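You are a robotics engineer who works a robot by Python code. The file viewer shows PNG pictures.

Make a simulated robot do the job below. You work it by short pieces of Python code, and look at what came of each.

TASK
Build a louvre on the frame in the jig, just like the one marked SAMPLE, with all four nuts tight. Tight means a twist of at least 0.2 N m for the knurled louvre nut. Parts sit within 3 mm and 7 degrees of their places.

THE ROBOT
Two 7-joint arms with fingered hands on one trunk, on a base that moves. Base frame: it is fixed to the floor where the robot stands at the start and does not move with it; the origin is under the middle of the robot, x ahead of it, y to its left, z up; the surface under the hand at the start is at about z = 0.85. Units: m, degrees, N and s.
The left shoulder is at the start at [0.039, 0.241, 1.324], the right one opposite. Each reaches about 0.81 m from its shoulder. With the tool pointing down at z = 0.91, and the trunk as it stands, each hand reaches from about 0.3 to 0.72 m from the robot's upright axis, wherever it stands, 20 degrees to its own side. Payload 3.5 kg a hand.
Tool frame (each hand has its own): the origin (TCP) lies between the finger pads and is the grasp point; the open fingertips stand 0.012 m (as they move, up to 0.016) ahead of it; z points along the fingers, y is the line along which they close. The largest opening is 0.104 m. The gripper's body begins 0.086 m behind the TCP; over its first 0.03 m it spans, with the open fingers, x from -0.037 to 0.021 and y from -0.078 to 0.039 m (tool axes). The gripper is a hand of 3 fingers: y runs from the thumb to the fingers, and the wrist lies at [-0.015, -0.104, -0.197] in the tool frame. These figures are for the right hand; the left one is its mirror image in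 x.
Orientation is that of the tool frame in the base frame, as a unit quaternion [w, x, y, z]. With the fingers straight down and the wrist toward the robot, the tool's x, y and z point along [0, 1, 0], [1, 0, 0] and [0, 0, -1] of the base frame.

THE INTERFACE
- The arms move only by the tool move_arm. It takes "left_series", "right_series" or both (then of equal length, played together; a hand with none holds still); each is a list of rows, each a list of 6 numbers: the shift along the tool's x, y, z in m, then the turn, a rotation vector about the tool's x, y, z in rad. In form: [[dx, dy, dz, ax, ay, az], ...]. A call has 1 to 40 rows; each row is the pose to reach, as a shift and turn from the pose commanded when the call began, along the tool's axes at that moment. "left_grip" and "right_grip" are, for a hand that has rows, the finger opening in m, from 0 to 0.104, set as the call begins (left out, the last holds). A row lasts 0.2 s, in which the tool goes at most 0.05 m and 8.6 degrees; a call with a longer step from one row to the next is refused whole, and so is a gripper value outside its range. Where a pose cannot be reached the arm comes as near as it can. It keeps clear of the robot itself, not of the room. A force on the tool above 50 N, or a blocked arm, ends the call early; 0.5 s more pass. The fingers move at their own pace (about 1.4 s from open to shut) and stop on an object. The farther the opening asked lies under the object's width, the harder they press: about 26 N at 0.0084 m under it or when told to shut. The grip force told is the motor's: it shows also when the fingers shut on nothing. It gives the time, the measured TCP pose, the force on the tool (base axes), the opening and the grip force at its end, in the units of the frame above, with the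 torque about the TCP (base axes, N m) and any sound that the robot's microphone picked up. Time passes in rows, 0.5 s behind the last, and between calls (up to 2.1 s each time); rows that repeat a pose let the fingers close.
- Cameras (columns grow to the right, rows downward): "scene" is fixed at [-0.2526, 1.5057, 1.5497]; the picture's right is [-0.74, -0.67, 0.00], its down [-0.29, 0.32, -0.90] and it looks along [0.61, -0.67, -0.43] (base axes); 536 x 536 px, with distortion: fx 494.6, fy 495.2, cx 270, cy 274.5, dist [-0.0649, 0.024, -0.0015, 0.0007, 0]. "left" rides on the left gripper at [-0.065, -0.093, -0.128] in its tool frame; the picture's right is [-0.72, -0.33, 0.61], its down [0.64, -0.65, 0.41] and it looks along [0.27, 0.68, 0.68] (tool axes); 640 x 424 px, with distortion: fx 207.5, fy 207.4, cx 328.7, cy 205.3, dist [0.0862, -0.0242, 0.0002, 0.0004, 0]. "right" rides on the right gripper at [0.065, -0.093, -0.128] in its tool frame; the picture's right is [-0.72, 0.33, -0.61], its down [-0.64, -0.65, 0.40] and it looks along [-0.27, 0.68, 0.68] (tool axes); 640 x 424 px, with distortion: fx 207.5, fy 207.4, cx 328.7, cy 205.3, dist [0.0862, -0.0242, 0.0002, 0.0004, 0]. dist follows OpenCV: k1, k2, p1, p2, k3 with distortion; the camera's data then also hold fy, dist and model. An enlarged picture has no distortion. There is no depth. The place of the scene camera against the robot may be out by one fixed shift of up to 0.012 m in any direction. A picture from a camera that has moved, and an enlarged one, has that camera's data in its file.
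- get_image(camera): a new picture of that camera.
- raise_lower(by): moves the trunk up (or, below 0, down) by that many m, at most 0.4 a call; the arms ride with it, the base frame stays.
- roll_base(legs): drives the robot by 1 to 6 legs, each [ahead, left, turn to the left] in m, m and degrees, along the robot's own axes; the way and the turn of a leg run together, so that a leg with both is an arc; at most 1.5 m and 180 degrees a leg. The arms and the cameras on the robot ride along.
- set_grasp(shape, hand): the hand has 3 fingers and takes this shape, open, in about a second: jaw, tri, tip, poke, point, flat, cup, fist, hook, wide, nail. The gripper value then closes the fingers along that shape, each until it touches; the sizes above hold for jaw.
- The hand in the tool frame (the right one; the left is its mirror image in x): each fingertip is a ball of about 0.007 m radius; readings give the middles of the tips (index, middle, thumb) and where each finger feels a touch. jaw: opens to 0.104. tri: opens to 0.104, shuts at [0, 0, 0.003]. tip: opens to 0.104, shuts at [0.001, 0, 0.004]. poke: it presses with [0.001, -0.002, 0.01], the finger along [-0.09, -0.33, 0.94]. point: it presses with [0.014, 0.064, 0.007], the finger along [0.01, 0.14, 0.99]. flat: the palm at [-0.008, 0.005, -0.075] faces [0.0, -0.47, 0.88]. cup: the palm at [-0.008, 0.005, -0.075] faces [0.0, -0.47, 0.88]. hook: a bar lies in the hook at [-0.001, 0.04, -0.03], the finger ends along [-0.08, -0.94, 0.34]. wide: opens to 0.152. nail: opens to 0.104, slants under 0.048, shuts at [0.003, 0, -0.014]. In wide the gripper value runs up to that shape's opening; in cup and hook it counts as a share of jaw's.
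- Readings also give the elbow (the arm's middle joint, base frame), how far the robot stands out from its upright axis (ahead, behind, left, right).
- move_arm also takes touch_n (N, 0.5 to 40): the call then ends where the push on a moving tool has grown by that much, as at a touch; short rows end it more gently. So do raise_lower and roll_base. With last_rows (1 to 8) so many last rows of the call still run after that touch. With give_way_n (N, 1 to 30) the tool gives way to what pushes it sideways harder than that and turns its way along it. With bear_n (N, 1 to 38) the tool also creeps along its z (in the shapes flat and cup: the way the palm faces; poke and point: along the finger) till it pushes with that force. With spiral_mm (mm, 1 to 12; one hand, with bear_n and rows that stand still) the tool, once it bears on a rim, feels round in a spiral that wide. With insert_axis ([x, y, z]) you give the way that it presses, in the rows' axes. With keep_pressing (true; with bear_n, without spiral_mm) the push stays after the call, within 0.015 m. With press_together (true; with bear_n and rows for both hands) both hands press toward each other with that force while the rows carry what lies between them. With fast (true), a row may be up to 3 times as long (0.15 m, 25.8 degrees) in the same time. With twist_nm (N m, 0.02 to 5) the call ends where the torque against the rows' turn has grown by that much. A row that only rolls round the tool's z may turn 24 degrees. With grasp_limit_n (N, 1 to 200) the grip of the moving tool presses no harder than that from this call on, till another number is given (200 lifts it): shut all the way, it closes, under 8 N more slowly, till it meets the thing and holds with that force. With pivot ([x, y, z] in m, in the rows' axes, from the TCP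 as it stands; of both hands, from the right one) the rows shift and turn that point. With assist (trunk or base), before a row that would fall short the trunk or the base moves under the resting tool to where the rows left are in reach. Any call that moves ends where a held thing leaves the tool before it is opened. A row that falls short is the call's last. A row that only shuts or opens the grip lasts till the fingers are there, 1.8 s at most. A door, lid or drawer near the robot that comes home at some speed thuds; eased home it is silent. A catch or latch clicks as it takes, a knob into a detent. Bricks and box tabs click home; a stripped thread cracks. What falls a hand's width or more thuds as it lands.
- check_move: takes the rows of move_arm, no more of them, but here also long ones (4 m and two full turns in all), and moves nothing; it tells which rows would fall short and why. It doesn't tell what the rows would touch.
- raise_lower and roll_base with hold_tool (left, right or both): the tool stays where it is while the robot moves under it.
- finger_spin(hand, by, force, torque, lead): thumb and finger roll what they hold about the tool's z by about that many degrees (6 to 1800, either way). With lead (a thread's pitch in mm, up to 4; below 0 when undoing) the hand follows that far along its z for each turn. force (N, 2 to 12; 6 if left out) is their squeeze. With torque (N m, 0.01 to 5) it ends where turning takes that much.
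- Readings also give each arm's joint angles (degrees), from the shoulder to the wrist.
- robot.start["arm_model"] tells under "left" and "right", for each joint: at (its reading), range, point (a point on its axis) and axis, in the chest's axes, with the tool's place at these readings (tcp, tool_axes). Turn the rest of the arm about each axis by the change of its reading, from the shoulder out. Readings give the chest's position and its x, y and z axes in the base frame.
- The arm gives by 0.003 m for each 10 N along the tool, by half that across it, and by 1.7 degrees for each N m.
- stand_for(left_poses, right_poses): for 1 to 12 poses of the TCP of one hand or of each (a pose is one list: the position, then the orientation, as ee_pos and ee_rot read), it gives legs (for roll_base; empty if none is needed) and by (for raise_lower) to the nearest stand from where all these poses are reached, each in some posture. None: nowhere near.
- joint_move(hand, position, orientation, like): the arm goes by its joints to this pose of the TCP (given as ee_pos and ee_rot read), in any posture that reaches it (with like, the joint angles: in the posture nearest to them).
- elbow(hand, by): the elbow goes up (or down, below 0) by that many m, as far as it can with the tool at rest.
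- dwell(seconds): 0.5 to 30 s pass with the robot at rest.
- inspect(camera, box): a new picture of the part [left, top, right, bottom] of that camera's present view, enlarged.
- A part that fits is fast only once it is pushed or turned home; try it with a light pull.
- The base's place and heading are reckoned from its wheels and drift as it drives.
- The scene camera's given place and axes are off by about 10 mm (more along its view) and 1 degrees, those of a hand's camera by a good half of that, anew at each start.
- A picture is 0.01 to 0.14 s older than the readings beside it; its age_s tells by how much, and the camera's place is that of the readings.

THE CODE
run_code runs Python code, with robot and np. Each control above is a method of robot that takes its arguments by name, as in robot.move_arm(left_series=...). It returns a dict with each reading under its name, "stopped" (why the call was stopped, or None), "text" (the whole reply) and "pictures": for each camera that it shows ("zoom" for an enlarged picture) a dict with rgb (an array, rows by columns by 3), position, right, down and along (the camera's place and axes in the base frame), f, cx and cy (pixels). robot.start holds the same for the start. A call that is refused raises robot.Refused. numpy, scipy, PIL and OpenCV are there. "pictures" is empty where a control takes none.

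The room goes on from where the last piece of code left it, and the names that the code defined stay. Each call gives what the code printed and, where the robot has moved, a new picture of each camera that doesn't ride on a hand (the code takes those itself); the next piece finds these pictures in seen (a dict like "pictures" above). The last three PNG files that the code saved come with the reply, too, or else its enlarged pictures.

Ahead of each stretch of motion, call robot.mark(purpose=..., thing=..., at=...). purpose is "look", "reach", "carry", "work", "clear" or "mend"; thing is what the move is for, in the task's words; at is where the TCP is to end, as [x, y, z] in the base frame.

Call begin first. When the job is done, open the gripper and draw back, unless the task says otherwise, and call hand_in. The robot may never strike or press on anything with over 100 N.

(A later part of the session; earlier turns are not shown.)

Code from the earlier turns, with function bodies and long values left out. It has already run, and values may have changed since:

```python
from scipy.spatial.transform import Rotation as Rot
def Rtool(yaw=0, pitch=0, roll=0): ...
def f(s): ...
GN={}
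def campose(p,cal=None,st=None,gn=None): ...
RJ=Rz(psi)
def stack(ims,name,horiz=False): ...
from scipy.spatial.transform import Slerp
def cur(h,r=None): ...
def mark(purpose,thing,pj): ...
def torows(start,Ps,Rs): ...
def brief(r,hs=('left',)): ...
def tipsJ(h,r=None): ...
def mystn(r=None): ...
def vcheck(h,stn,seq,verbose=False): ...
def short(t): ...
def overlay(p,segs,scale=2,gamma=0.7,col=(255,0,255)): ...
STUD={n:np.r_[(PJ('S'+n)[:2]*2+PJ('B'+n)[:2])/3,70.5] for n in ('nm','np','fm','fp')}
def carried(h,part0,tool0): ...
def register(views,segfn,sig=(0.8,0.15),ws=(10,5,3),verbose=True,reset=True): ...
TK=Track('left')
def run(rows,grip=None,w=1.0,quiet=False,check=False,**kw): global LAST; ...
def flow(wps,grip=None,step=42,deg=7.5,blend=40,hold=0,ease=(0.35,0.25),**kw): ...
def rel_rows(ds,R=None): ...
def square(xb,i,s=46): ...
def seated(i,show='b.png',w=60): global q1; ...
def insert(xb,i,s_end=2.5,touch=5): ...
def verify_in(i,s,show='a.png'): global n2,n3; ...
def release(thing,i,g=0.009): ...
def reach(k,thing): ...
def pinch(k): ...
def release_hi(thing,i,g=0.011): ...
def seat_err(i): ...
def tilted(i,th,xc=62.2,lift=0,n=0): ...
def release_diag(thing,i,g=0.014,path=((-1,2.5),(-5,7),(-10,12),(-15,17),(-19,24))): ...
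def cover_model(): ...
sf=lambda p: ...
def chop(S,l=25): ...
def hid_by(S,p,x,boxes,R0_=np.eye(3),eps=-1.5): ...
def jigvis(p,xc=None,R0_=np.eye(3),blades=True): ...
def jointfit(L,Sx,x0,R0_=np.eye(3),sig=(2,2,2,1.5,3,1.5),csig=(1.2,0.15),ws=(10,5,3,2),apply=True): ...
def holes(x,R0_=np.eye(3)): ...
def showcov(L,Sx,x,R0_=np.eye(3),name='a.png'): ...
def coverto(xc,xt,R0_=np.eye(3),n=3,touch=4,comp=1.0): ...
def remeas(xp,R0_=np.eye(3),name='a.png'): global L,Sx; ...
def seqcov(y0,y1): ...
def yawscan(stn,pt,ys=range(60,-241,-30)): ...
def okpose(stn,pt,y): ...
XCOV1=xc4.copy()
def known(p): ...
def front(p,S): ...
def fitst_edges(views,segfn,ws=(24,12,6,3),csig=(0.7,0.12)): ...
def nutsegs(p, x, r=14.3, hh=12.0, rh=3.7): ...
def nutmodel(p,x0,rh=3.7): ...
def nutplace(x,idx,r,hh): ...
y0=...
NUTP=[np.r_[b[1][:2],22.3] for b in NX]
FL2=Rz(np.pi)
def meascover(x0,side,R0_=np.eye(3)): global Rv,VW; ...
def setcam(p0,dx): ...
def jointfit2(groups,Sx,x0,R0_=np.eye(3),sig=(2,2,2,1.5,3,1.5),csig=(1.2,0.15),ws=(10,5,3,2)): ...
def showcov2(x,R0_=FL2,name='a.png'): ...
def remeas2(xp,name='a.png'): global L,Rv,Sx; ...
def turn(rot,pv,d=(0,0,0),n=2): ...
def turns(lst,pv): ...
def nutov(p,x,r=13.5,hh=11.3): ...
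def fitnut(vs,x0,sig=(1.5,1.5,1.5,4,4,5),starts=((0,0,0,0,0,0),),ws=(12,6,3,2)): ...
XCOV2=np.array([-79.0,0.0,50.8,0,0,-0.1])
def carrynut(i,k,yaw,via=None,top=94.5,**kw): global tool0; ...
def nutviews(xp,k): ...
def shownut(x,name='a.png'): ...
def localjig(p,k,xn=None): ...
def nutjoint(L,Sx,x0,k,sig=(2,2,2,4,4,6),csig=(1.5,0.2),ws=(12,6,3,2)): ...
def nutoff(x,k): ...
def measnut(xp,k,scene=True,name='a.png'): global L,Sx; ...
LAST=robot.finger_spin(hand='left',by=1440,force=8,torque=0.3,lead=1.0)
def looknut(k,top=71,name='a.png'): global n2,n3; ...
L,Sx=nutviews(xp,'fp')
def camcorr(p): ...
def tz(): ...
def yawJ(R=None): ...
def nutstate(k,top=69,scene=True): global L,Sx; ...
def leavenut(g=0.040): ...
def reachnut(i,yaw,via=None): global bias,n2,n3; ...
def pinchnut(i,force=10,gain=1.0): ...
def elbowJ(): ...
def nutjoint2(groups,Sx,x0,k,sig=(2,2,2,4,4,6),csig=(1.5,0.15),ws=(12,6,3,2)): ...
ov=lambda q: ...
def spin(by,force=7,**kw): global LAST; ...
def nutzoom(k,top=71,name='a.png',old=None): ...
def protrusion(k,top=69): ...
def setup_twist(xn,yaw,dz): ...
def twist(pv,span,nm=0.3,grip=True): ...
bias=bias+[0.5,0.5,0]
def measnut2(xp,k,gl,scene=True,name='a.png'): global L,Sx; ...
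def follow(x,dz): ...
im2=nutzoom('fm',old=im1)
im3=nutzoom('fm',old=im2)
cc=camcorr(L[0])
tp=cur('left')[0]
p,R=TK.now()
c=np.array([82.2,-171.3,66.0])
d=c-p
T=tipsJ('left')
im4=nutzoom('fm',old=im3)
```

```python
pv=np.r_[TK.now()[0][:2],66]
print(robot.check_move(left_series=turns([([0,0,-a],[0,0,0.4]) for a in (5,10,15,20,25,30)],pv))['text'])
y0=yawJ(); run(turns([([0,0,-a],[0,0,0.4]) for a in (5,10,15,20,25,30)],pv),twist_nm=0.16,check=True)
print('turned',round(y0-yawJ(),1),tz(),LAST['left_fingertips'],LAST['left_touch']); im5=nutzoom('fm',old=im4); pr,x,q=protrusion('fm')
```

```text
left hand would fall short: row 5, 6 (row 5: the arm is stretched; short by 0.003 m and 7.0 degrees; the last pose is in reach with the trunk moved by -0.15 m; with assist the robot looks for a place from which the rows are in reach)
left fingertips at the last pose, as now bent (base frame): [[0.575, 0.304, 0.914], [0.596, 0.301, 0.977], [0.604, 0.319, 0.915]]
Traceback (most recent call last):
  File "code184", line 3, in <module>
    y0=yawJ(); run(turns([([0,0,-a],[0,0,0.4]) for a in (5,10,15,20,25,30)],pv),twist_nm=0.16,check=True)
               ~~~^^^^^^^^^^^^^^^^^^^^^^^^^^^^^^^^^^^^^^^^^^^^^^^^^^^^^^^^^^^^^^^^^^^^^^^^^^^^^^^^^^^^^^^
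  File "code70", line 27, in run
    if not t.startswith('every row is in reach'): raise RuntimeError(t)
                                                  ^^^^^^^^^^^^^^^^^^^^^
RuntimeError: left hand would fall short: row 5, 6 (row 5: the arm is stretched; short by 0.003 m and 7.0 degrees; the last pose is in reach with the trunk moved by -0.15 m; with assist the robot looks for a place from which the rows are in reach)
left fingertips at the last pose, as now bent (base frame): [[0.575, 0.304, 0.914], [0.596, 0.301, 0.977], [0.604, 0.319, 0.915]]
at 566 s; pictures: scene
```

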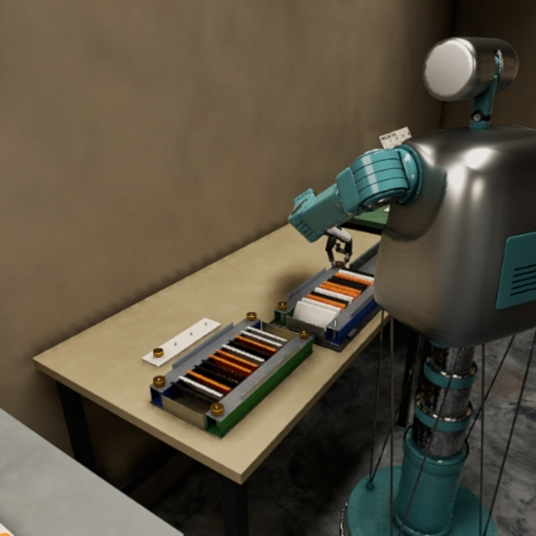

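```python
def regrip(c,yaw,g=0.034):
    p,R=TK.now(); c=np.array(c,float); sl=Slerp([0,1],Rot.from_matrix([R,Rtool(yaw)])); n=int(np.ceil(abs(yawJ(R)-yaw)/8.2))
    ks=np.r_[0,np.arange(1,n+1)/n]
    run(torows((p,R),[p+(c-p)*k for k in ks],[sl(k).as_matrix() for k in ks]),g,check=True); print(tz(),LAST.get('left_touch'))
print(TK.now()[0])
regrip([82.0,-170.8,66.8],-81)
pr,x,q=protrusion('fm'); T=tipsJ('left'); m=(T[0]+T[2])/2; print(m)
d=np.r_[np.clip(x[:2]-m[:2],-1.5,1.5)*0.7,0]; print(d)
run(rel_rows([d]*4),0.0,grasp_limit_n=200); print(tz(),LAST['left_fingertips'],LAST['left_touch'])
twist(np.r_[TK.now()[0][:2],66],54,0.3,grip=False); im5=nutzoom('fm',old=im4); pr,x,q=protrusion('fm')
```

```text
[  82.9024 -170.9581   66.4831]
t 568.8 J [  80.8 -171.    66.4] err [-0.9 -0.1 -0.3  0.1  0.2 -0.2] F [-0.2  0.   0. ] w 0.0343 g 0.0 touch 0 []
(array([-0.2,  0. ,  0. ]), array([0.012, 0.008, 0.   ])) None
nut [175] [  80.38 -169.92   68.15   -0.01    0.04   28.07]
 protrusion 1.7 area 166 nut yaw 28.1
[  80.7148 -171.0876   62.9846]
[-0.2329  0.8174  0.    ]
t 570.5 J [  81.9 -169.9   67. ] err [ 0.3  0.1  0.2 -0.  -0.  -0.3] F [0.  0.7 1.4] w 0.0171 g 25.8 touch 3 []
(array([0. , 0.7, 1.4]), array([-0.069,  0.012, -0.02 ])) [[0.0004, 0.015, 0.0038], [0.0084, -0.0031, -0.0542], [0.0005, -0.0184, 0.0035]] [[-0.0002, 0.0128, 0.0041], None, [0.0003, -0.0132, 0.0031]]
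STOP/RESET stopped in row 6 (left hand): the torque grew by the amount asked; the commanded pose is now the measured one
t 573.0 J [  82.2 -171.4   66.6] err [0. 0. 0. 0. 0. 0.] F [0.4 0.1 0.4] w 0.0167 g 26.4 touch 3 []
turned 31.7 (array([0.4, 0.1, 0.4]), array([-0.007, -0.039,  0.29 ])) [[-0.0001, 0.0164, 0.0039], [0.0084, -0.0021, -0.0586], [-0.0062, -0.0175, 0.0037]] [[-0.0007, 0.0116, 0.0041], None, [-0.0049, -0.0136, 0.0026]] ['stopped in row 6 (left hand): the torque grew by the amount asked; the commanded pose is now the measured one']
nut [130] [  81.76 -170.52   68.33    0.26    0.08   16.99]
 protrusion 2.24 area 339 nut yaw 17.0
at 573 s; pictures: scene, a.png
```

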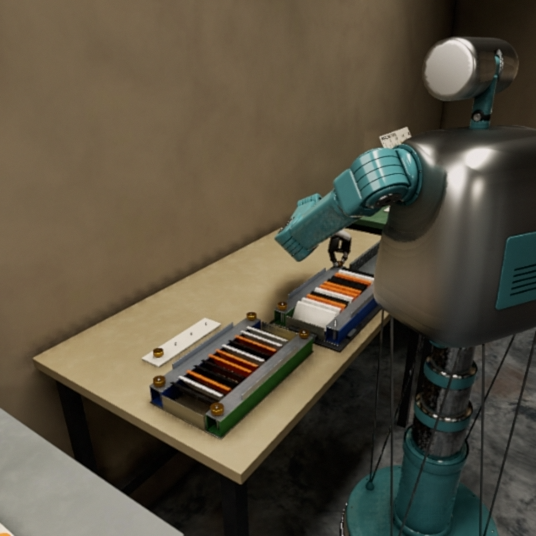

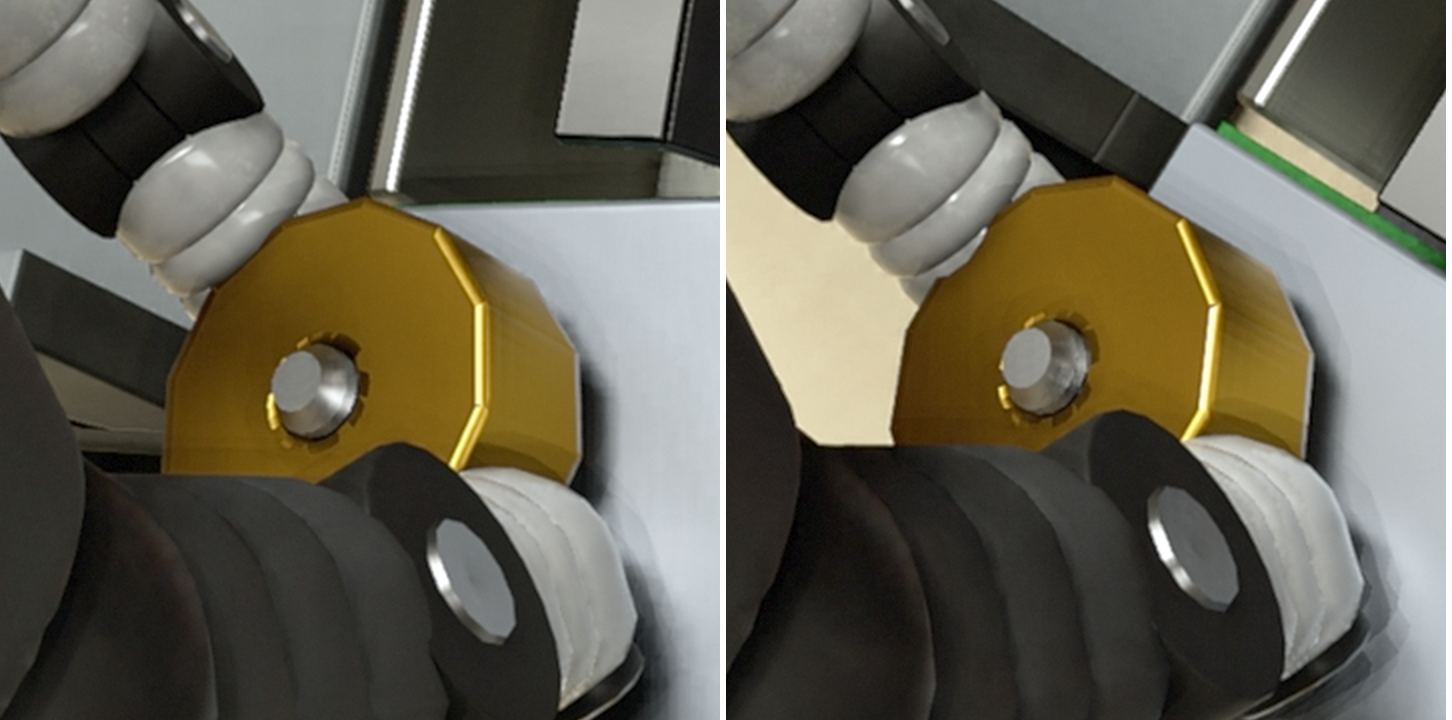

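```python
y0=yawJ(); run(turns([([0,0,-a],[0,0,0]) for a in (4,8,12)],np.r_[TK.now()[0][:2],66]),twist_nm=0.09,check=True)
print('turned',round(y0-yawJ(),1),tz(),LAST['left_fingertips'],LAST['left_touch'],[l for l in LAST['text'].split('\n') if not l.startswith(('t:','left','right_','trunk','robot x','stands','chest'))]); pr,x,q=protrusion('fm')
leavenut(); pr,x,q=protrusion('fm'); looknut('fm',69)
p,R=TK.now()
for yaw in (-45,-15):
    c=NUTP[3]+[0,0,-1.8]; print(yaw,short(robot.check_move(left_series=torows((p,R),[p+[10,30,35],np.array([170,180,135.]),c+[0,0,90],c],[Rtool(-110),Rtool(-65),Rtool(yaw),Rtool(yaw)]))['text']))
```

```text
STOP/RESET stopped in row 3 (left hand): the torque grew by the amount asked; the commanded pose is now the measured one
t 574.2 J [  81.8 -171.3   66.6] err [0. 0. 0. 0. 0. 0.] F [-1.6  0.9  0.1] w 0.017 g 26.0 touch 3 []
turned 7.2 (array([-1.6,  0.9,  0.1]), array([-0.033, -0.015,  0.41 ])) [[-0.0001, 0.0164, 0.0039], [0.0084, -0.0021, -0.0586], [-0.0044, -0.0171, 0.0032]] [[-0.0008, 0.0127, 0.004], None, [-0.0044, -0.0136, 0.0024]] ['stopped in row 3 (left hand): the torque grew by the amount asked; the commanded pose is now the measured one']
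nut [133] [  81.89 -170.44   68.34    0.34    0.04    9.56]
 protrusion 2.33 area 332 nut yaw 9.6
t 576.4 J [  84.  -170.9   90.1] err [ 0.6  0.1  0.4 -0.  -0.  -0.2] F [ 0.2 -0.5 -0.3] w 0.039 g 0.0 touch 0 []
None
nut [201] [  82.11 -172.03   68.81    0.56   -0.09   10.14]
 protrusion 1.88 area 341 nut yaw 10.1
-45 ok
-15 ok
at 576 s; pictures: scene, a.png
```

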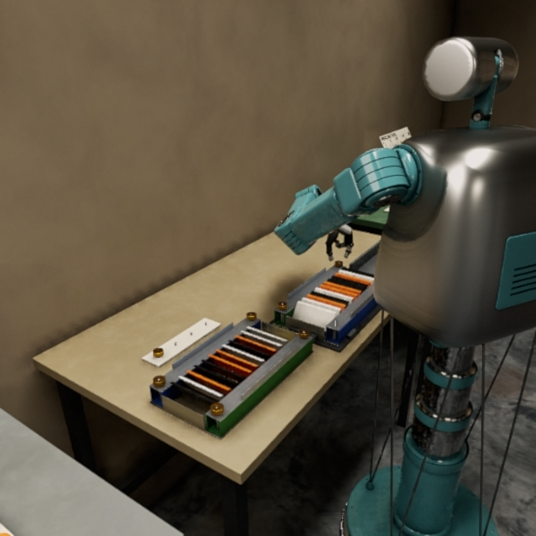

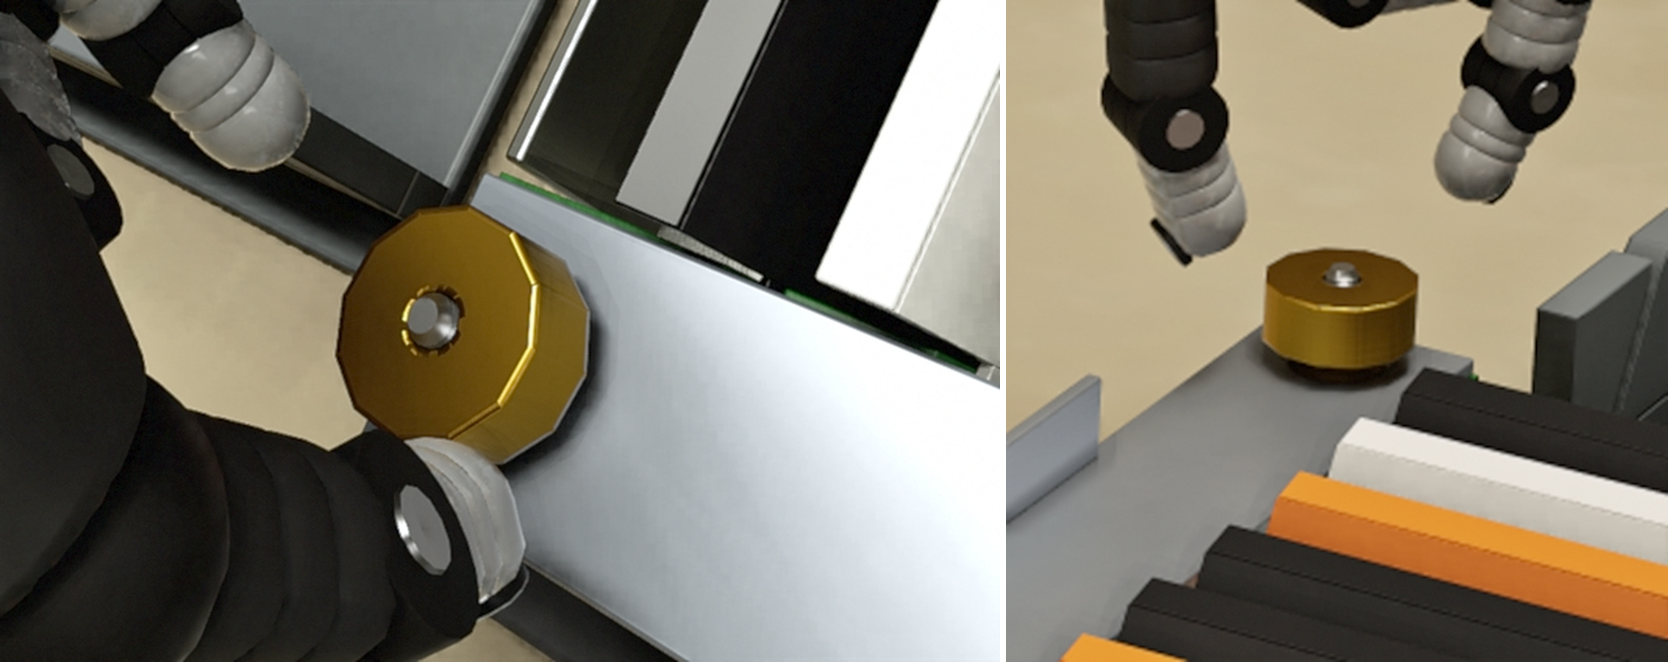

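```python
p,R=TK.now()
reachnut(3,-45,via=[(p+[10,30,35],Rtool(-110),30),(np.array([170,180,135.]),Rtool(-65),90)]); print(LAST.get('left_touch'),elbowJ())
c=np.r_[STUD['np'][:2],66]
for dz in (0,0.04,0.06,0.08):
    stn=tuple(mystn())+(dz,)
    print(dz,short(vcheck('left',stn,[(NUTP[3]+[0,0,dz*1000],Rtool(-45)),(np.array([200,420,125.]),Rtool(-45)),(c+[0,0,45],Rtool(-60)),(c,Rtool(-60)),(c,Rtool(-45)),(c,Rtool(-90)),(c,Rtool(-130)),(c,Rtool(-160))])))
```

```text
t 581.2 J [252.3 469.6  20.2] err [ 0.  -0.2 -0.1  0.2 -0.1 -0.1] F [ 0.4  0.3 -0.1] w 0.039 g 0.0 touch 0 []
nut [209] [249.8  469.79  22.85   0.11   0.19  -0.3 ]
bias [ 0.7  0.9 -0.5] tips [[21.9, -19.2, -6.5], [5.8, 8.8, 43.7], [-17.4, 17.8, -5.2]]
None [-66. 465. 298.]
0 3,4,5,6:at its e113
0.04 3:at its e06
0.06 3:at its e012
0.08 ok
at 581 s; pictures: scene, a.png
```

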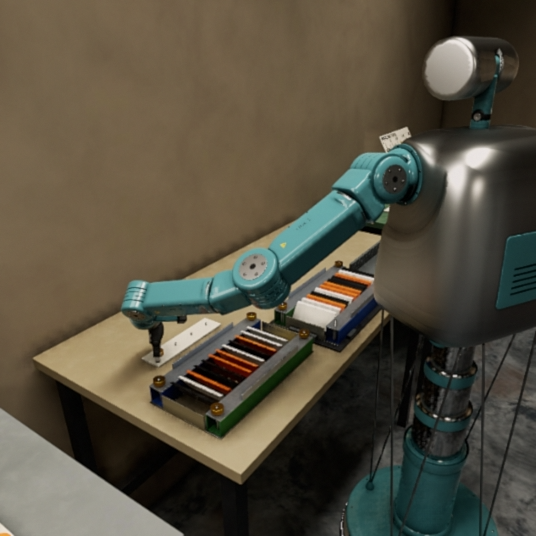

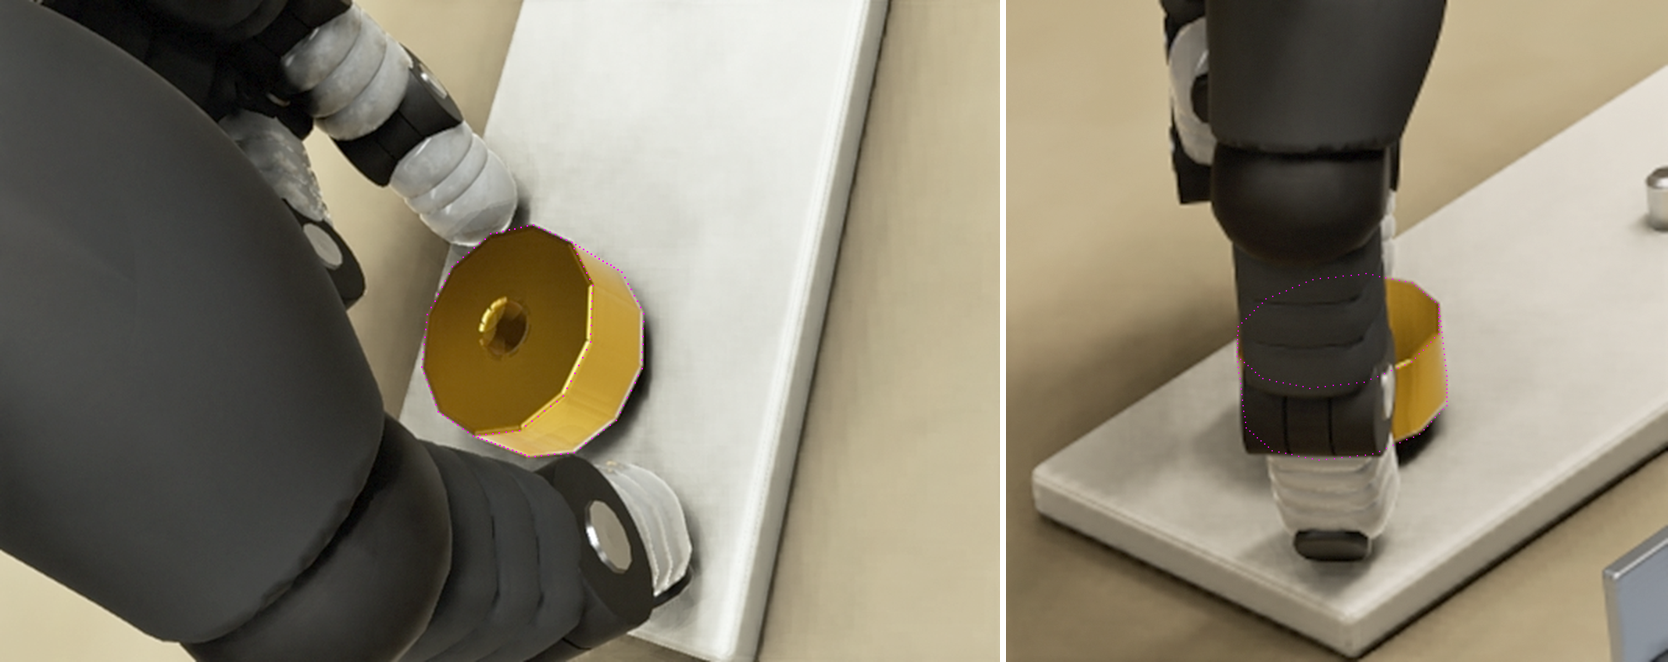

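```python
stn=tuple(mystn())+(0.10,)
print(short(vcheck('left',stn,[(NUTP[3]+[0,0,100],Rtool(-45)),(np.array([80,320,125.]),Rtool(-52)),(c+[0,0,48],Rtool(-60)),(c,Rtool(-60)),(c,Rtool(-40)),(c,Rtool(-90)),(c,Rtool(-130)),(c,Rtool(-160))])))
bias=bias+[0.3,0.3,0]; pinchnut(3)
tool0=cur('left'); mark('carry','nut',np.r_[STUD['np'][:2],72])
LAST=robot.raise_lower(by=0.10); brief(LAST); TK.reset(); print(LAST.get('left_touch'))
p,R=TK.now(); R1=Rtool(-60); D=RJ.T@R1@tool0[1].T@RJ; tg=np.r_[STUD['np'][:2],94.5]-D@(NUTP[3]-tool0[0])
flow([(tg+[0,0,26],R1,45),(tg,R1)],step=42,ease=(0.3,0.1))
t,Rn=carried('left',(NUTP[3],np.eye(3)),tool0); xp=np.r_[t,0,0,np.degrees(np.arctan2(Rn[1,0],Rn[0,0]))]; print(xp,elbowJ(),LAST['left_joint angles'])
xn=measnut(xp,'np',scene=True)
```

```text
ok
t 582.5 J [247.4 471.7  20.2] err [-1.9  1.3 -0.4  0.2 -0.1 -0.1] F [ 0.9 -1.3 -0.3] w 0.0237 g 9.2 touch 3 []
[-2.6  0.4  0.4] [[-0.0002, 0.0216, 0.0057], [0.0088, -0.0041, -0.0463], [0.0001, -0.0181, 0.0029]] [[13.0, -13.2, -8.4], [1.2, 11.2, 43.7], [-14.8, 15.2, -5.5]] [[-0.0006, 0.0152, 0.0041], None, [-0.0009, -0.0117, 0.0027]]
t 584.2 stopped: None
left J [248.8 469.6 119.1] F [-0.6 -1.  -0.1] T [ 0.02 -0.02  0.02] w 0.021 g 4.3 q [-1.1, 49.4, 32.4, 48.1, 78.0, -67.3, -74.3]
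  | left_touch: [[-0.0024, 0.0142, 0.0032], -, [-0.0017, -0.0125, 0.0026]]
[[-0.0024, 0.0142, 0.0032], None, [-0.0017, -0.0125, 0.0026]]
t 587.5 J [-81.5 169.1  94.8] err [ 0.2  0.1  0.2  0.  -0.1 -0. ] F [ 0.5  0.1 -0.7] w 0.022 g 3.8 touch 3 []
[-78.7179 167.2787  96.8982   0.       0.     -14.7438] [-345.  421.  356.] [-48.5, 12.3, 6.2, 132.2, 31.9, -49.9, -32.1]
n 692 median 0.59 inl 0.68 x [-0.05 -3.29  2.58  0.5  -0.2   0.15] sd [0.33 0.4  0.31 0.1  0.07 0.06]
nut [116] [-78.61 164.65  89.43   7.09  -4.13   1.29]
 left only (array([ 2.67, -0.87,  1.31]), array([ 7.1, -4.1]))
n 1492 median 0.41 inl 0.78 x [-78.78 164.92  89.54   4.58  -4.66  -2.76   1.17  -0.05  -1.17  -0.23   0.21   0.  ] sd [0.08 0.11 0.11 0.34 0.3  0.87 0.2  0.22 0.16 0.05 0.05 0.03]
 joint (array([ 2.66, -1.36,  1.36]), array([ 4.6, -4.7]))
at 588 s; pictures: scene, a.png
```

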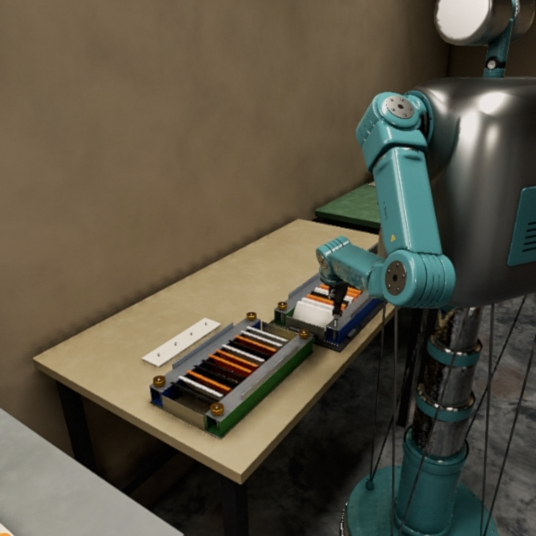

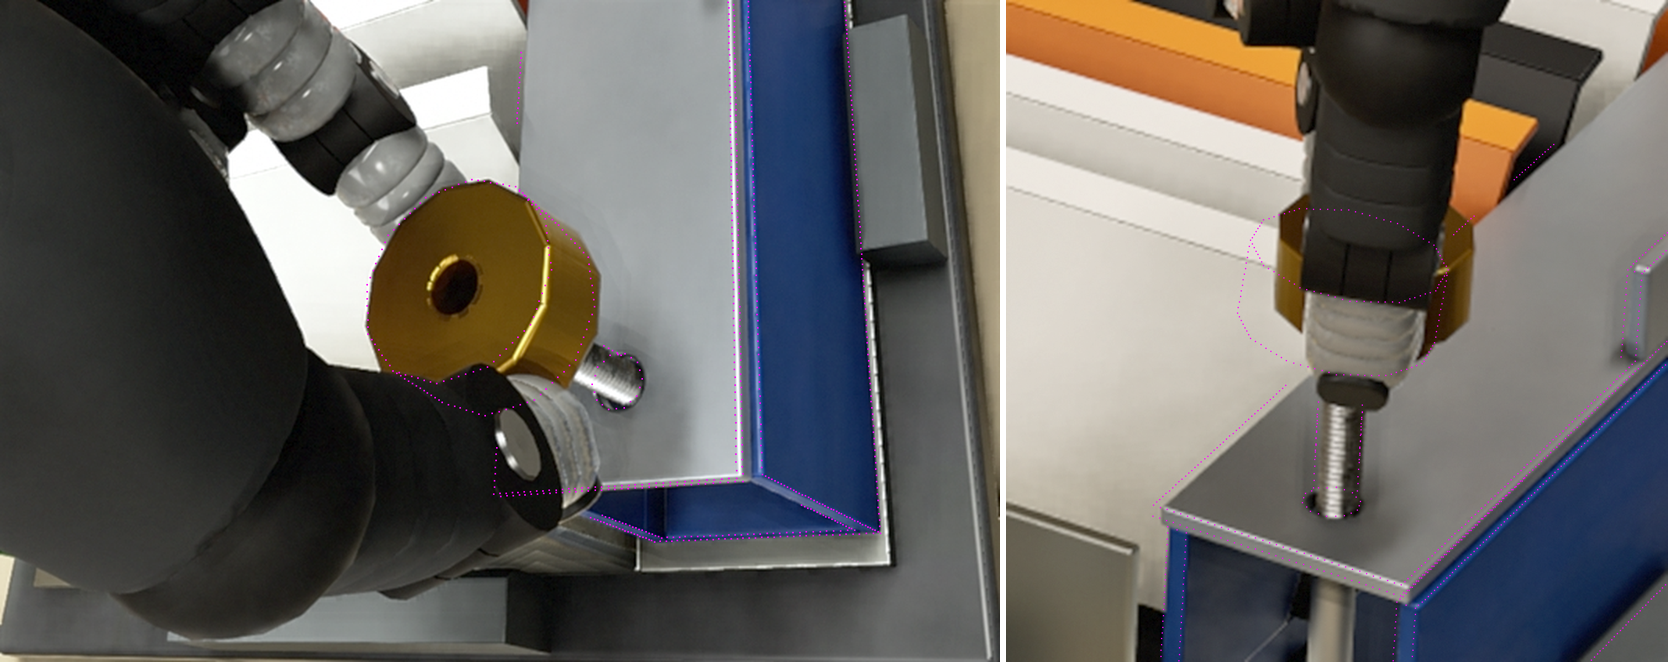

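```python
GN[L[0]['_k']]=np.zeros(6); x0=np.array([-83,167,95.5,0,0,-14.7])
register(L,lambda p:localjig(p,'np',x0),sig=(1.5,0.2),ws=(14,7,4,2.5))
x=fitnut(L[:1]+Sx,x0,starts=[(du,dv,dh,0,0,0) for du in (-1.5,1.5) for dv in (-2,0,2) for dh in (-1.5,1.5)],ws=(14,7,4,2),sig=(2,2,2,4,4,6))
xn=nutjoint2([L],Sx,x,'np',csig=(1,0.15),ws=(6,3,2)); print(nutoff(xn,'np'))
ov=lambda q: overlay(q,front(q,np.concatenate([nutov(q,xn),localjig(q,'np',xn)])))
stack([ov(L[0]).resize((1000,662)),ov(Sx[0]).resize((662,662))],'a.png',True)
```

```text
n 627 median 0.55 inl 0.66 x [-1.13 -1.63  4.01  0.69 -0.29  0.3 ] sd [0.4  0.49 0.36 0.11 0.08 0.06]
nut [131, 138] [-83.55 167.04  95.76   1.82   0.94 -17.5 ]
n 674 median 0.25 inl 0.87 x [-82.66 165.13  94.67   0.48   0.22 -17.32  -1.26  -0.57   1.72  -0.7   -3.44   0.03  -0.08   0.23] sd [0.08 0.15 0.11 0.27 0.22 0.55 0.02 0.04 0.28 0.42 0.23 0.11 0.09 0.07]
(array([-2.69, -2.38,  6.37]), array([0.5, 0.2]))
at 588 s; pictures: a.png
```

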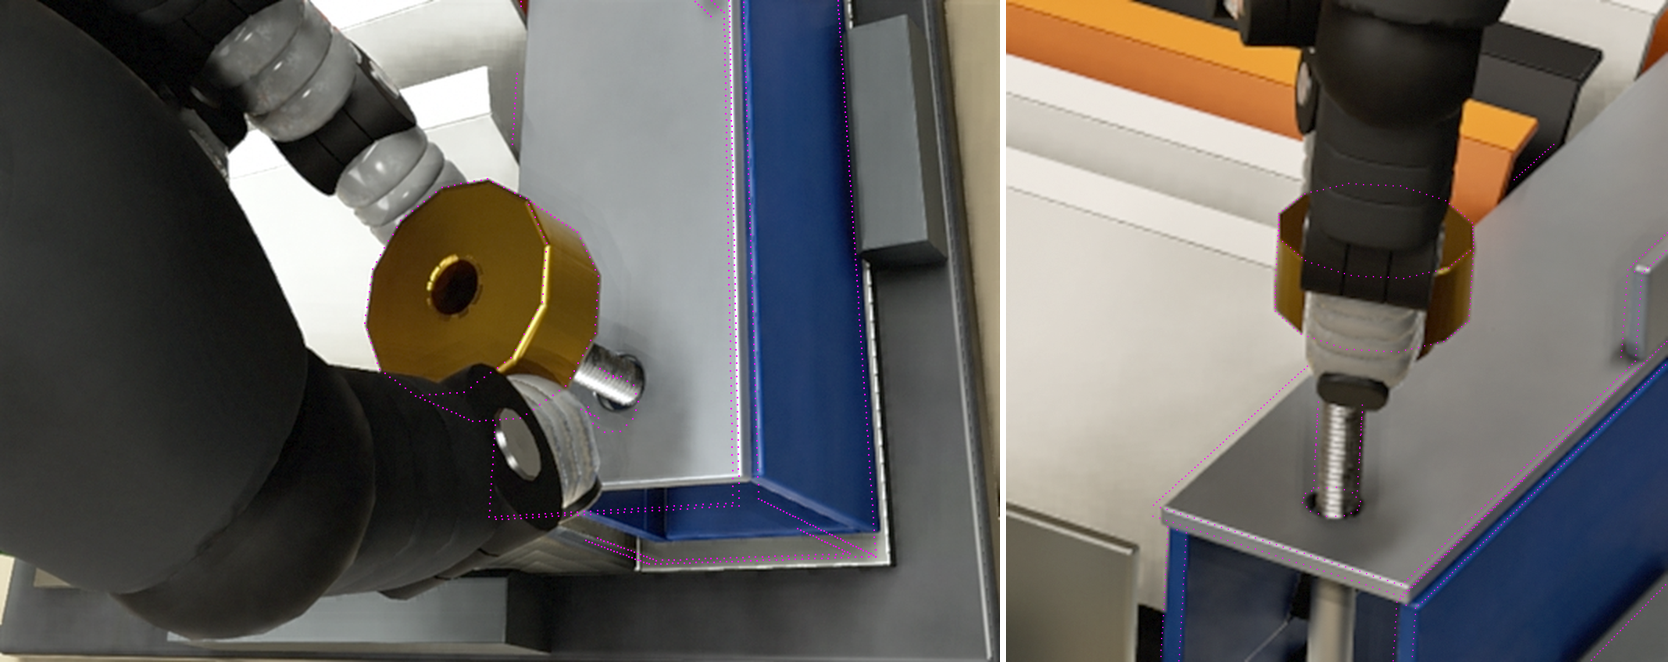

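```python
GN[L[0]['_k']]=np.zeros(6); setcam(L[0],np.array([1.1,-3.3,1.4,0.27,0.0,0.15]))
x=fitnut(L[:1],np.array([-82,166,94.7,0.5,0.2,-17.3]),starts=[(du,dv,0,0,0,0) for du in (-1.5,0,1.5) for dv in (-1.5,1.5,4)],ws=(12,6,3,2),sig=(3,3,1,2,2,3))
xn=nutjoint2([L],Sx,x,'np',csig=(1,0.15),ws=(10,5,3,2)); print(nutoff(xn,'np'))
ov=lambda q: overlay(q,front(q,np.concatenate([nutov(q,xn),localjig(q,'np',xn)])))
stack([ov(L[0]).resize((1000,662)),ov(Sx[0]).resize((662,662))],'a.png',True)
```

```text
nut [170] [-82.93 168.4   95.27   0.76   0.74 -17.79]
n 742 median 0.29 inl 0.85 x [-83.96 167.92  96.37   1.09   0.45 -17.66  -1.26  -0.56   1.16   0.14  -1.46  -0.06   0.01   0.14] sd [0.08 0.15 0.11 0.26 0.21 0.53 0.02 0.05 0.26 0.4  0.23 0.11 0.08 0.07]
(array([-4.06,  0.6 ,  8.08]), array([1.1, 0.5]))
at 588 s; pictures: a.png
```

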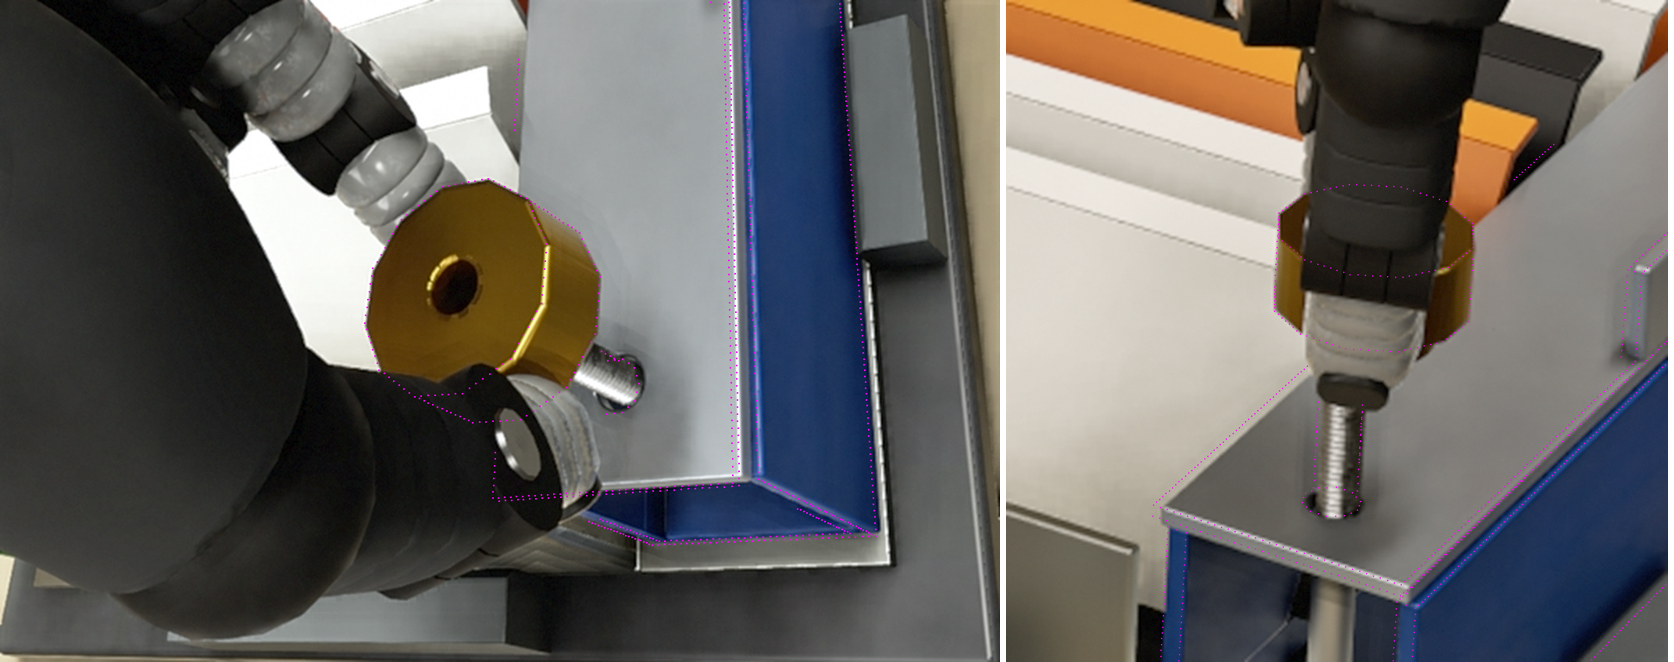

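```python
tool0=cur('left'); gl=GN[L[0]['_k']].copy(); XCOV2=XCOV2+[-1.1,-0.5,0,0,0,0]; PLACED=[(XCOV1,np.eye(3)),(XCOV2,FL2)]
run(rel_rows([[2.4,-0.3,-2],[3.8,-0.5,-4.5]]),touch_n=3)
t,Rn=carried('left',(xn[:3],np.eye(3)),tool0); xp=np.r_[t,xn[3:]]; print(nutoff(xp,'np'))
L,Sx=nutviews(xp,'np'); campose(L[0]); GN[L[0]['_k']]=gl.copy()
xn=nutjoint2([L],Sx,xp,'np',csig=(0.8,0.15),ws=(14,7,4,2)); print(nutoff(xn,'np'))
ov=lambda q: overlay(q,front(q,np.concatenate([nutov(q,xn),localjig(q,'np',xn)])))
stack([ov(L[0]).resize((1000,662)),ov(Sx[0]).resize((662,662))],'a.png',True)
```

```text
t 588.4 J [-77.2 169.4  90.4] err [ 0.4  0.5  0.2  0.  -0.  -0. ] F [ 0.8 -0.  -0.9] w 0.0219 g 4.4 touch 3 []
(array([0.25, 0.87, 3.68]), array([1.1, 0.5]))
n 809 median 0.3 inl 0.87 x [-80.32 169.01  91.82   1.16   0.33 -17.68  -0.15  -0.02   0.12   0.17  -0.28   0.02   0.12   0.02] sd [0.07 0.13 0.1  0.28 0.2  0.54 0.02 0.05 0.23 0.36 0.23 0.1  0.08 0.06]
(array([-0.39,  1.71,  3.52]), array([1.2, 0.3]))
at 588 s; pictures: scene, a.png
```

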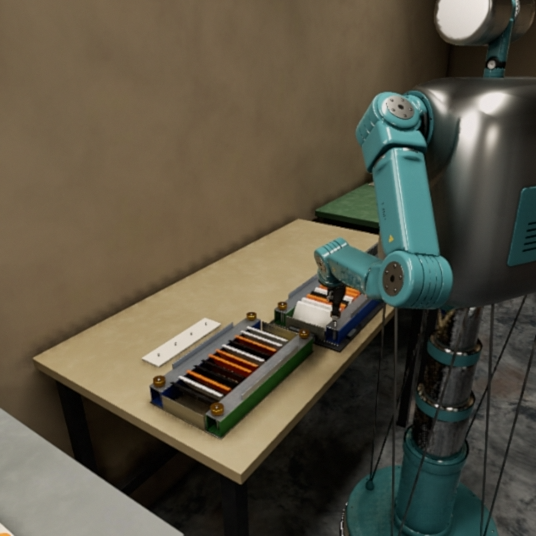

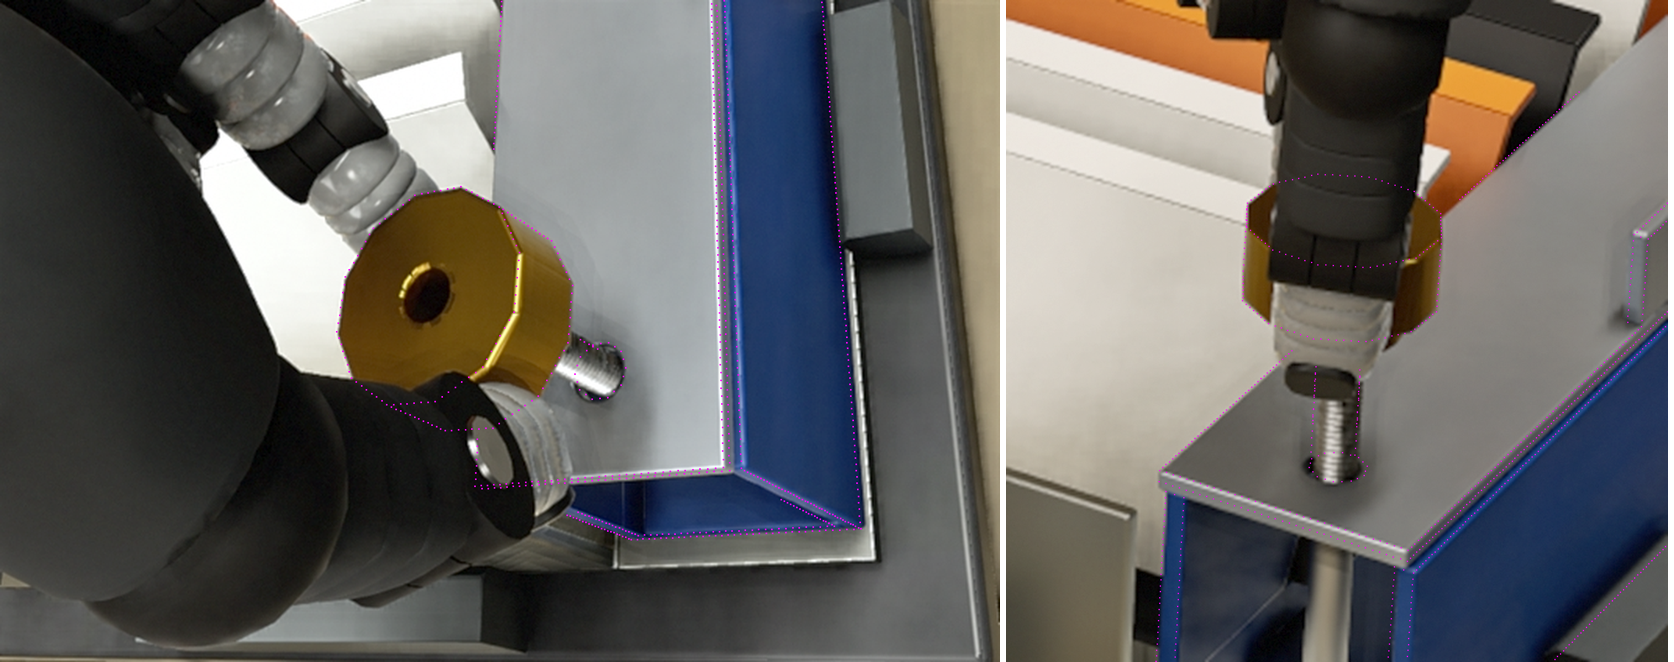

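```python
run(rel_rows([[0.2,-1.3,-z] for z in (1.8,5,8.5,12,15.5,18.5,21)]),touch_n=2.5)
print(LAST['left_touch'],LAST['left_fingertips']); pr,x,q=protrusion('np',73); print(cur('left')[0]); looknut('np',73)
```

```text
t 590.1 J [-78.3 167.   69.8] err [-0.6 -0.4  0.4  0.  -0.  -0. ] F [-0.3  0.9  2.1] w 0.0219 g 4.7 touch 3 []
[[-0.0024, 0.0141, 0.0044], None, [-0.002, -0.0119, 0.0025]] [[0.0004, 0.0193, 0.0039], [0.0071, -0.002, -0.0565], [0.0, -0.0188, 0.0037]]
nut [171] [-79.29 165.15  71.89   0.18   0.39  12.46]
 protrusion -2.25 area 266 nut yaw 12.5
[-78.324  167.0263  69.7845]
at 590 s; pictures: scene, a.png
```

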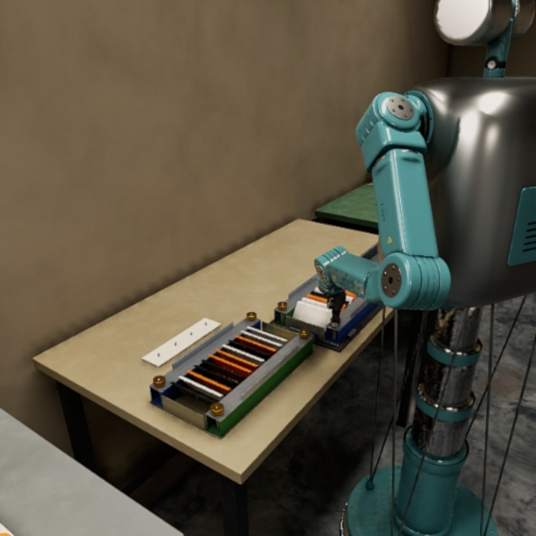

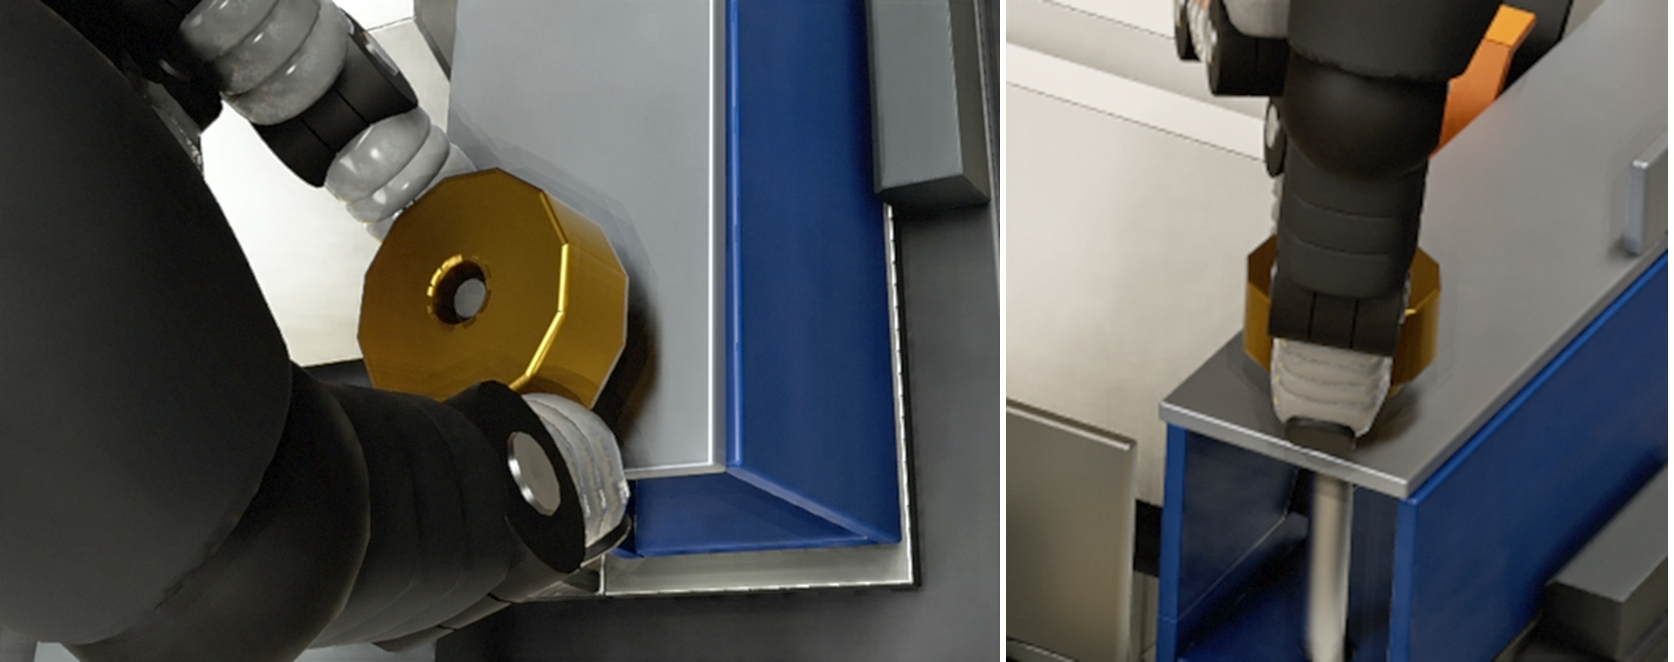

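```python
mark('work','nut',cur('left')[0]+[0,0,-3.5])
spin(480,force=8); pr,x,q=protrusion('np',71.5); im1=nutzoom('np',name=None); print(cur('left')[0])
if pr>-1.5:
    follow(x,min(0,68.3-cur('left')[0][2])); spin(480,force=8); pr,x,q=protrusion('np',70)
im2=nutzoom('np',old=im1); print(cur('left')[0])
```

```text
dt 24.4 stopped None rolled 469.0 strokes 12 moved [ 0.   0.  -0.2] yaw -59.9 w 0.0308 [[-0.0041, 0.0239, 0.0041], [0.0073, -0.0034, -0.0503], [0.0027, -0.0223, 0.0031]] None ['fingers rolled: 469.0', 'strokes: 12']
nut [207] [-79.22 165.18  70.04  -0.03   0.3    2.43]
 protrusion -0.18 area 371 nut yaw 2.4
[-78.324  167.0263  69.5845]
follow [-0.5 -1.1 -1.3]
t 615.1 J [-79.4 167.3  69. ] err [-0.1  0.4  0.2 -0.  -0.   0. ] F [ 0.2 -0.7  0.4] w 0.0308 g 0.0 touch 0 []
dt 26.7 stopped None rolled 467.0 strokes 12 moved [0.3 0.  0. ] yaw -59.9 w 0.0303 [[-0.0048, 0.0228, 0.0039], [0.0087, -0.0029, -0.0478], [0.0038, -0.0234, 0.0029]] None ['fingers rolled: 467.0', 'strokes: 12']
nut [206] [-79.19 166.5   69.54   0.21   0.31  12.38]
 protrusion 1.51 area 372 nut yaw 12.4
[-79.0787 167.3584  68.9845]
at 642 s; pictures: scene, a.png
```

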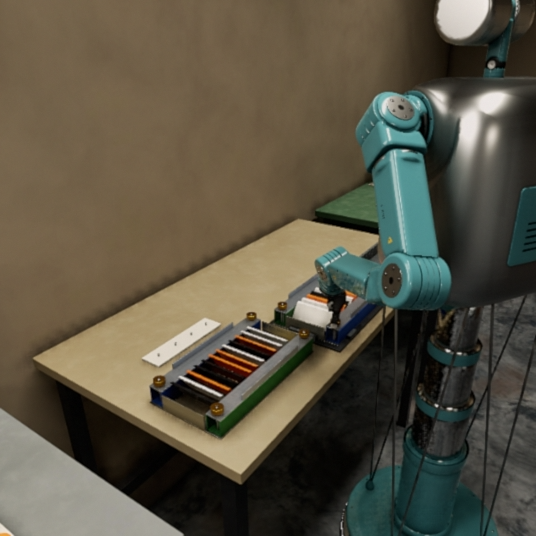

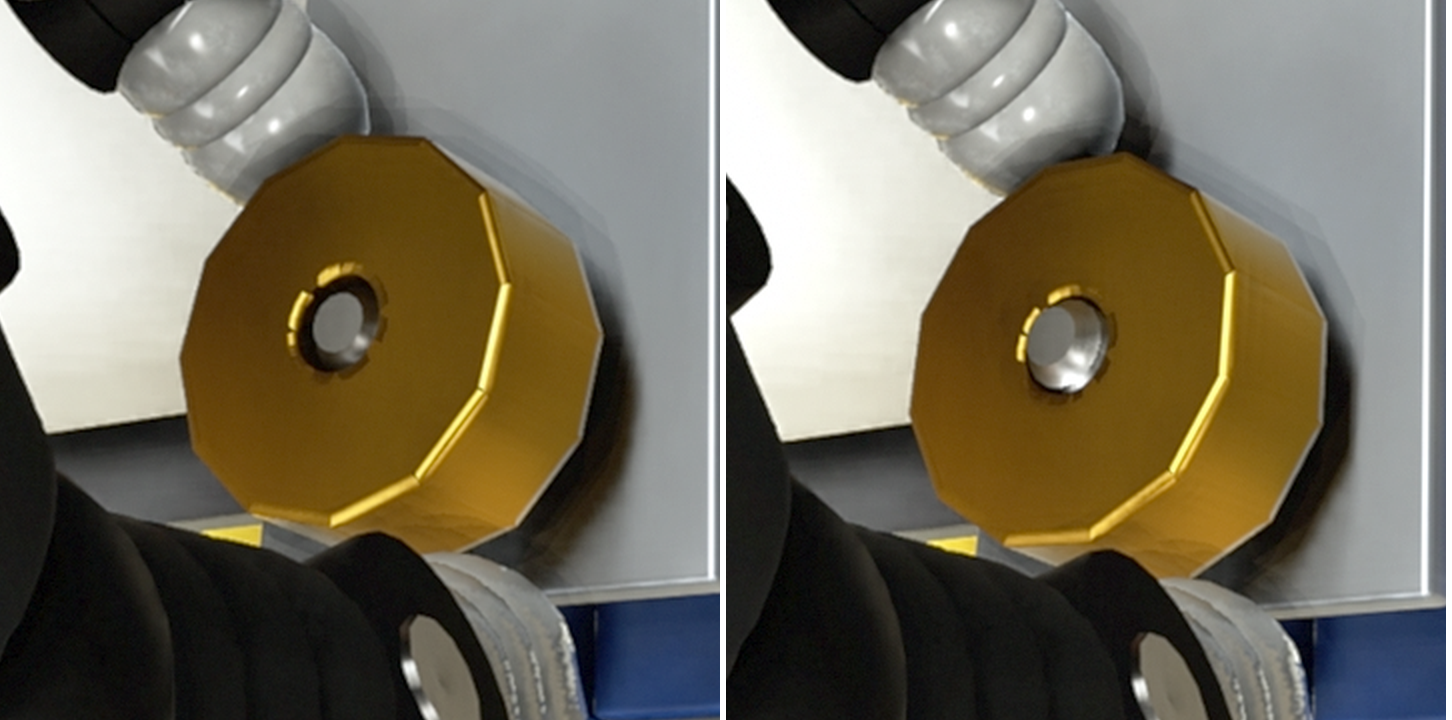

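```python
spin(140,force=10,torque=0.1); pr,x,q=protrusion('np',69); im3=nutzoom('np',old=im2); print(cur('left')[0],tipsJ('left').round(1).tolist())
p,R=TK.now(); c=np.r_[x[:2],66.5]
print(short(robot.check_move(left_series=torows((p,R),[c]*8,[Rtool(y) for y in (-45,-60,-80,-100,-120,-140,-155,-170)]))['text']))
```

```text
dt 15.0 stopped None rolled 141.0 strokes 6 moved [-0.1 -0.1  0. ] yaw -59.9 w 0.0259 [[0.0007, 0.0211, 0.0035], [0.0082, -0.0036, -0.0506], [0.0009, -0.0222, 0.0033]] None ['fingers rolled: 141.0', 'strokes: 6']
nut [178] [-79.04 166.44  68.84   0.19   0.15   8.07]
 protrusion 1.96 area 354 nut yaw 8.1
[-79.1942 167.2767  68.9845] [[-68.0, 149.4, 65.5], [-73.8, 174.6, 119.6], [-89.5, 186.9, 65.7]]
ok
at 657 s; pictures: scene, a.png
```

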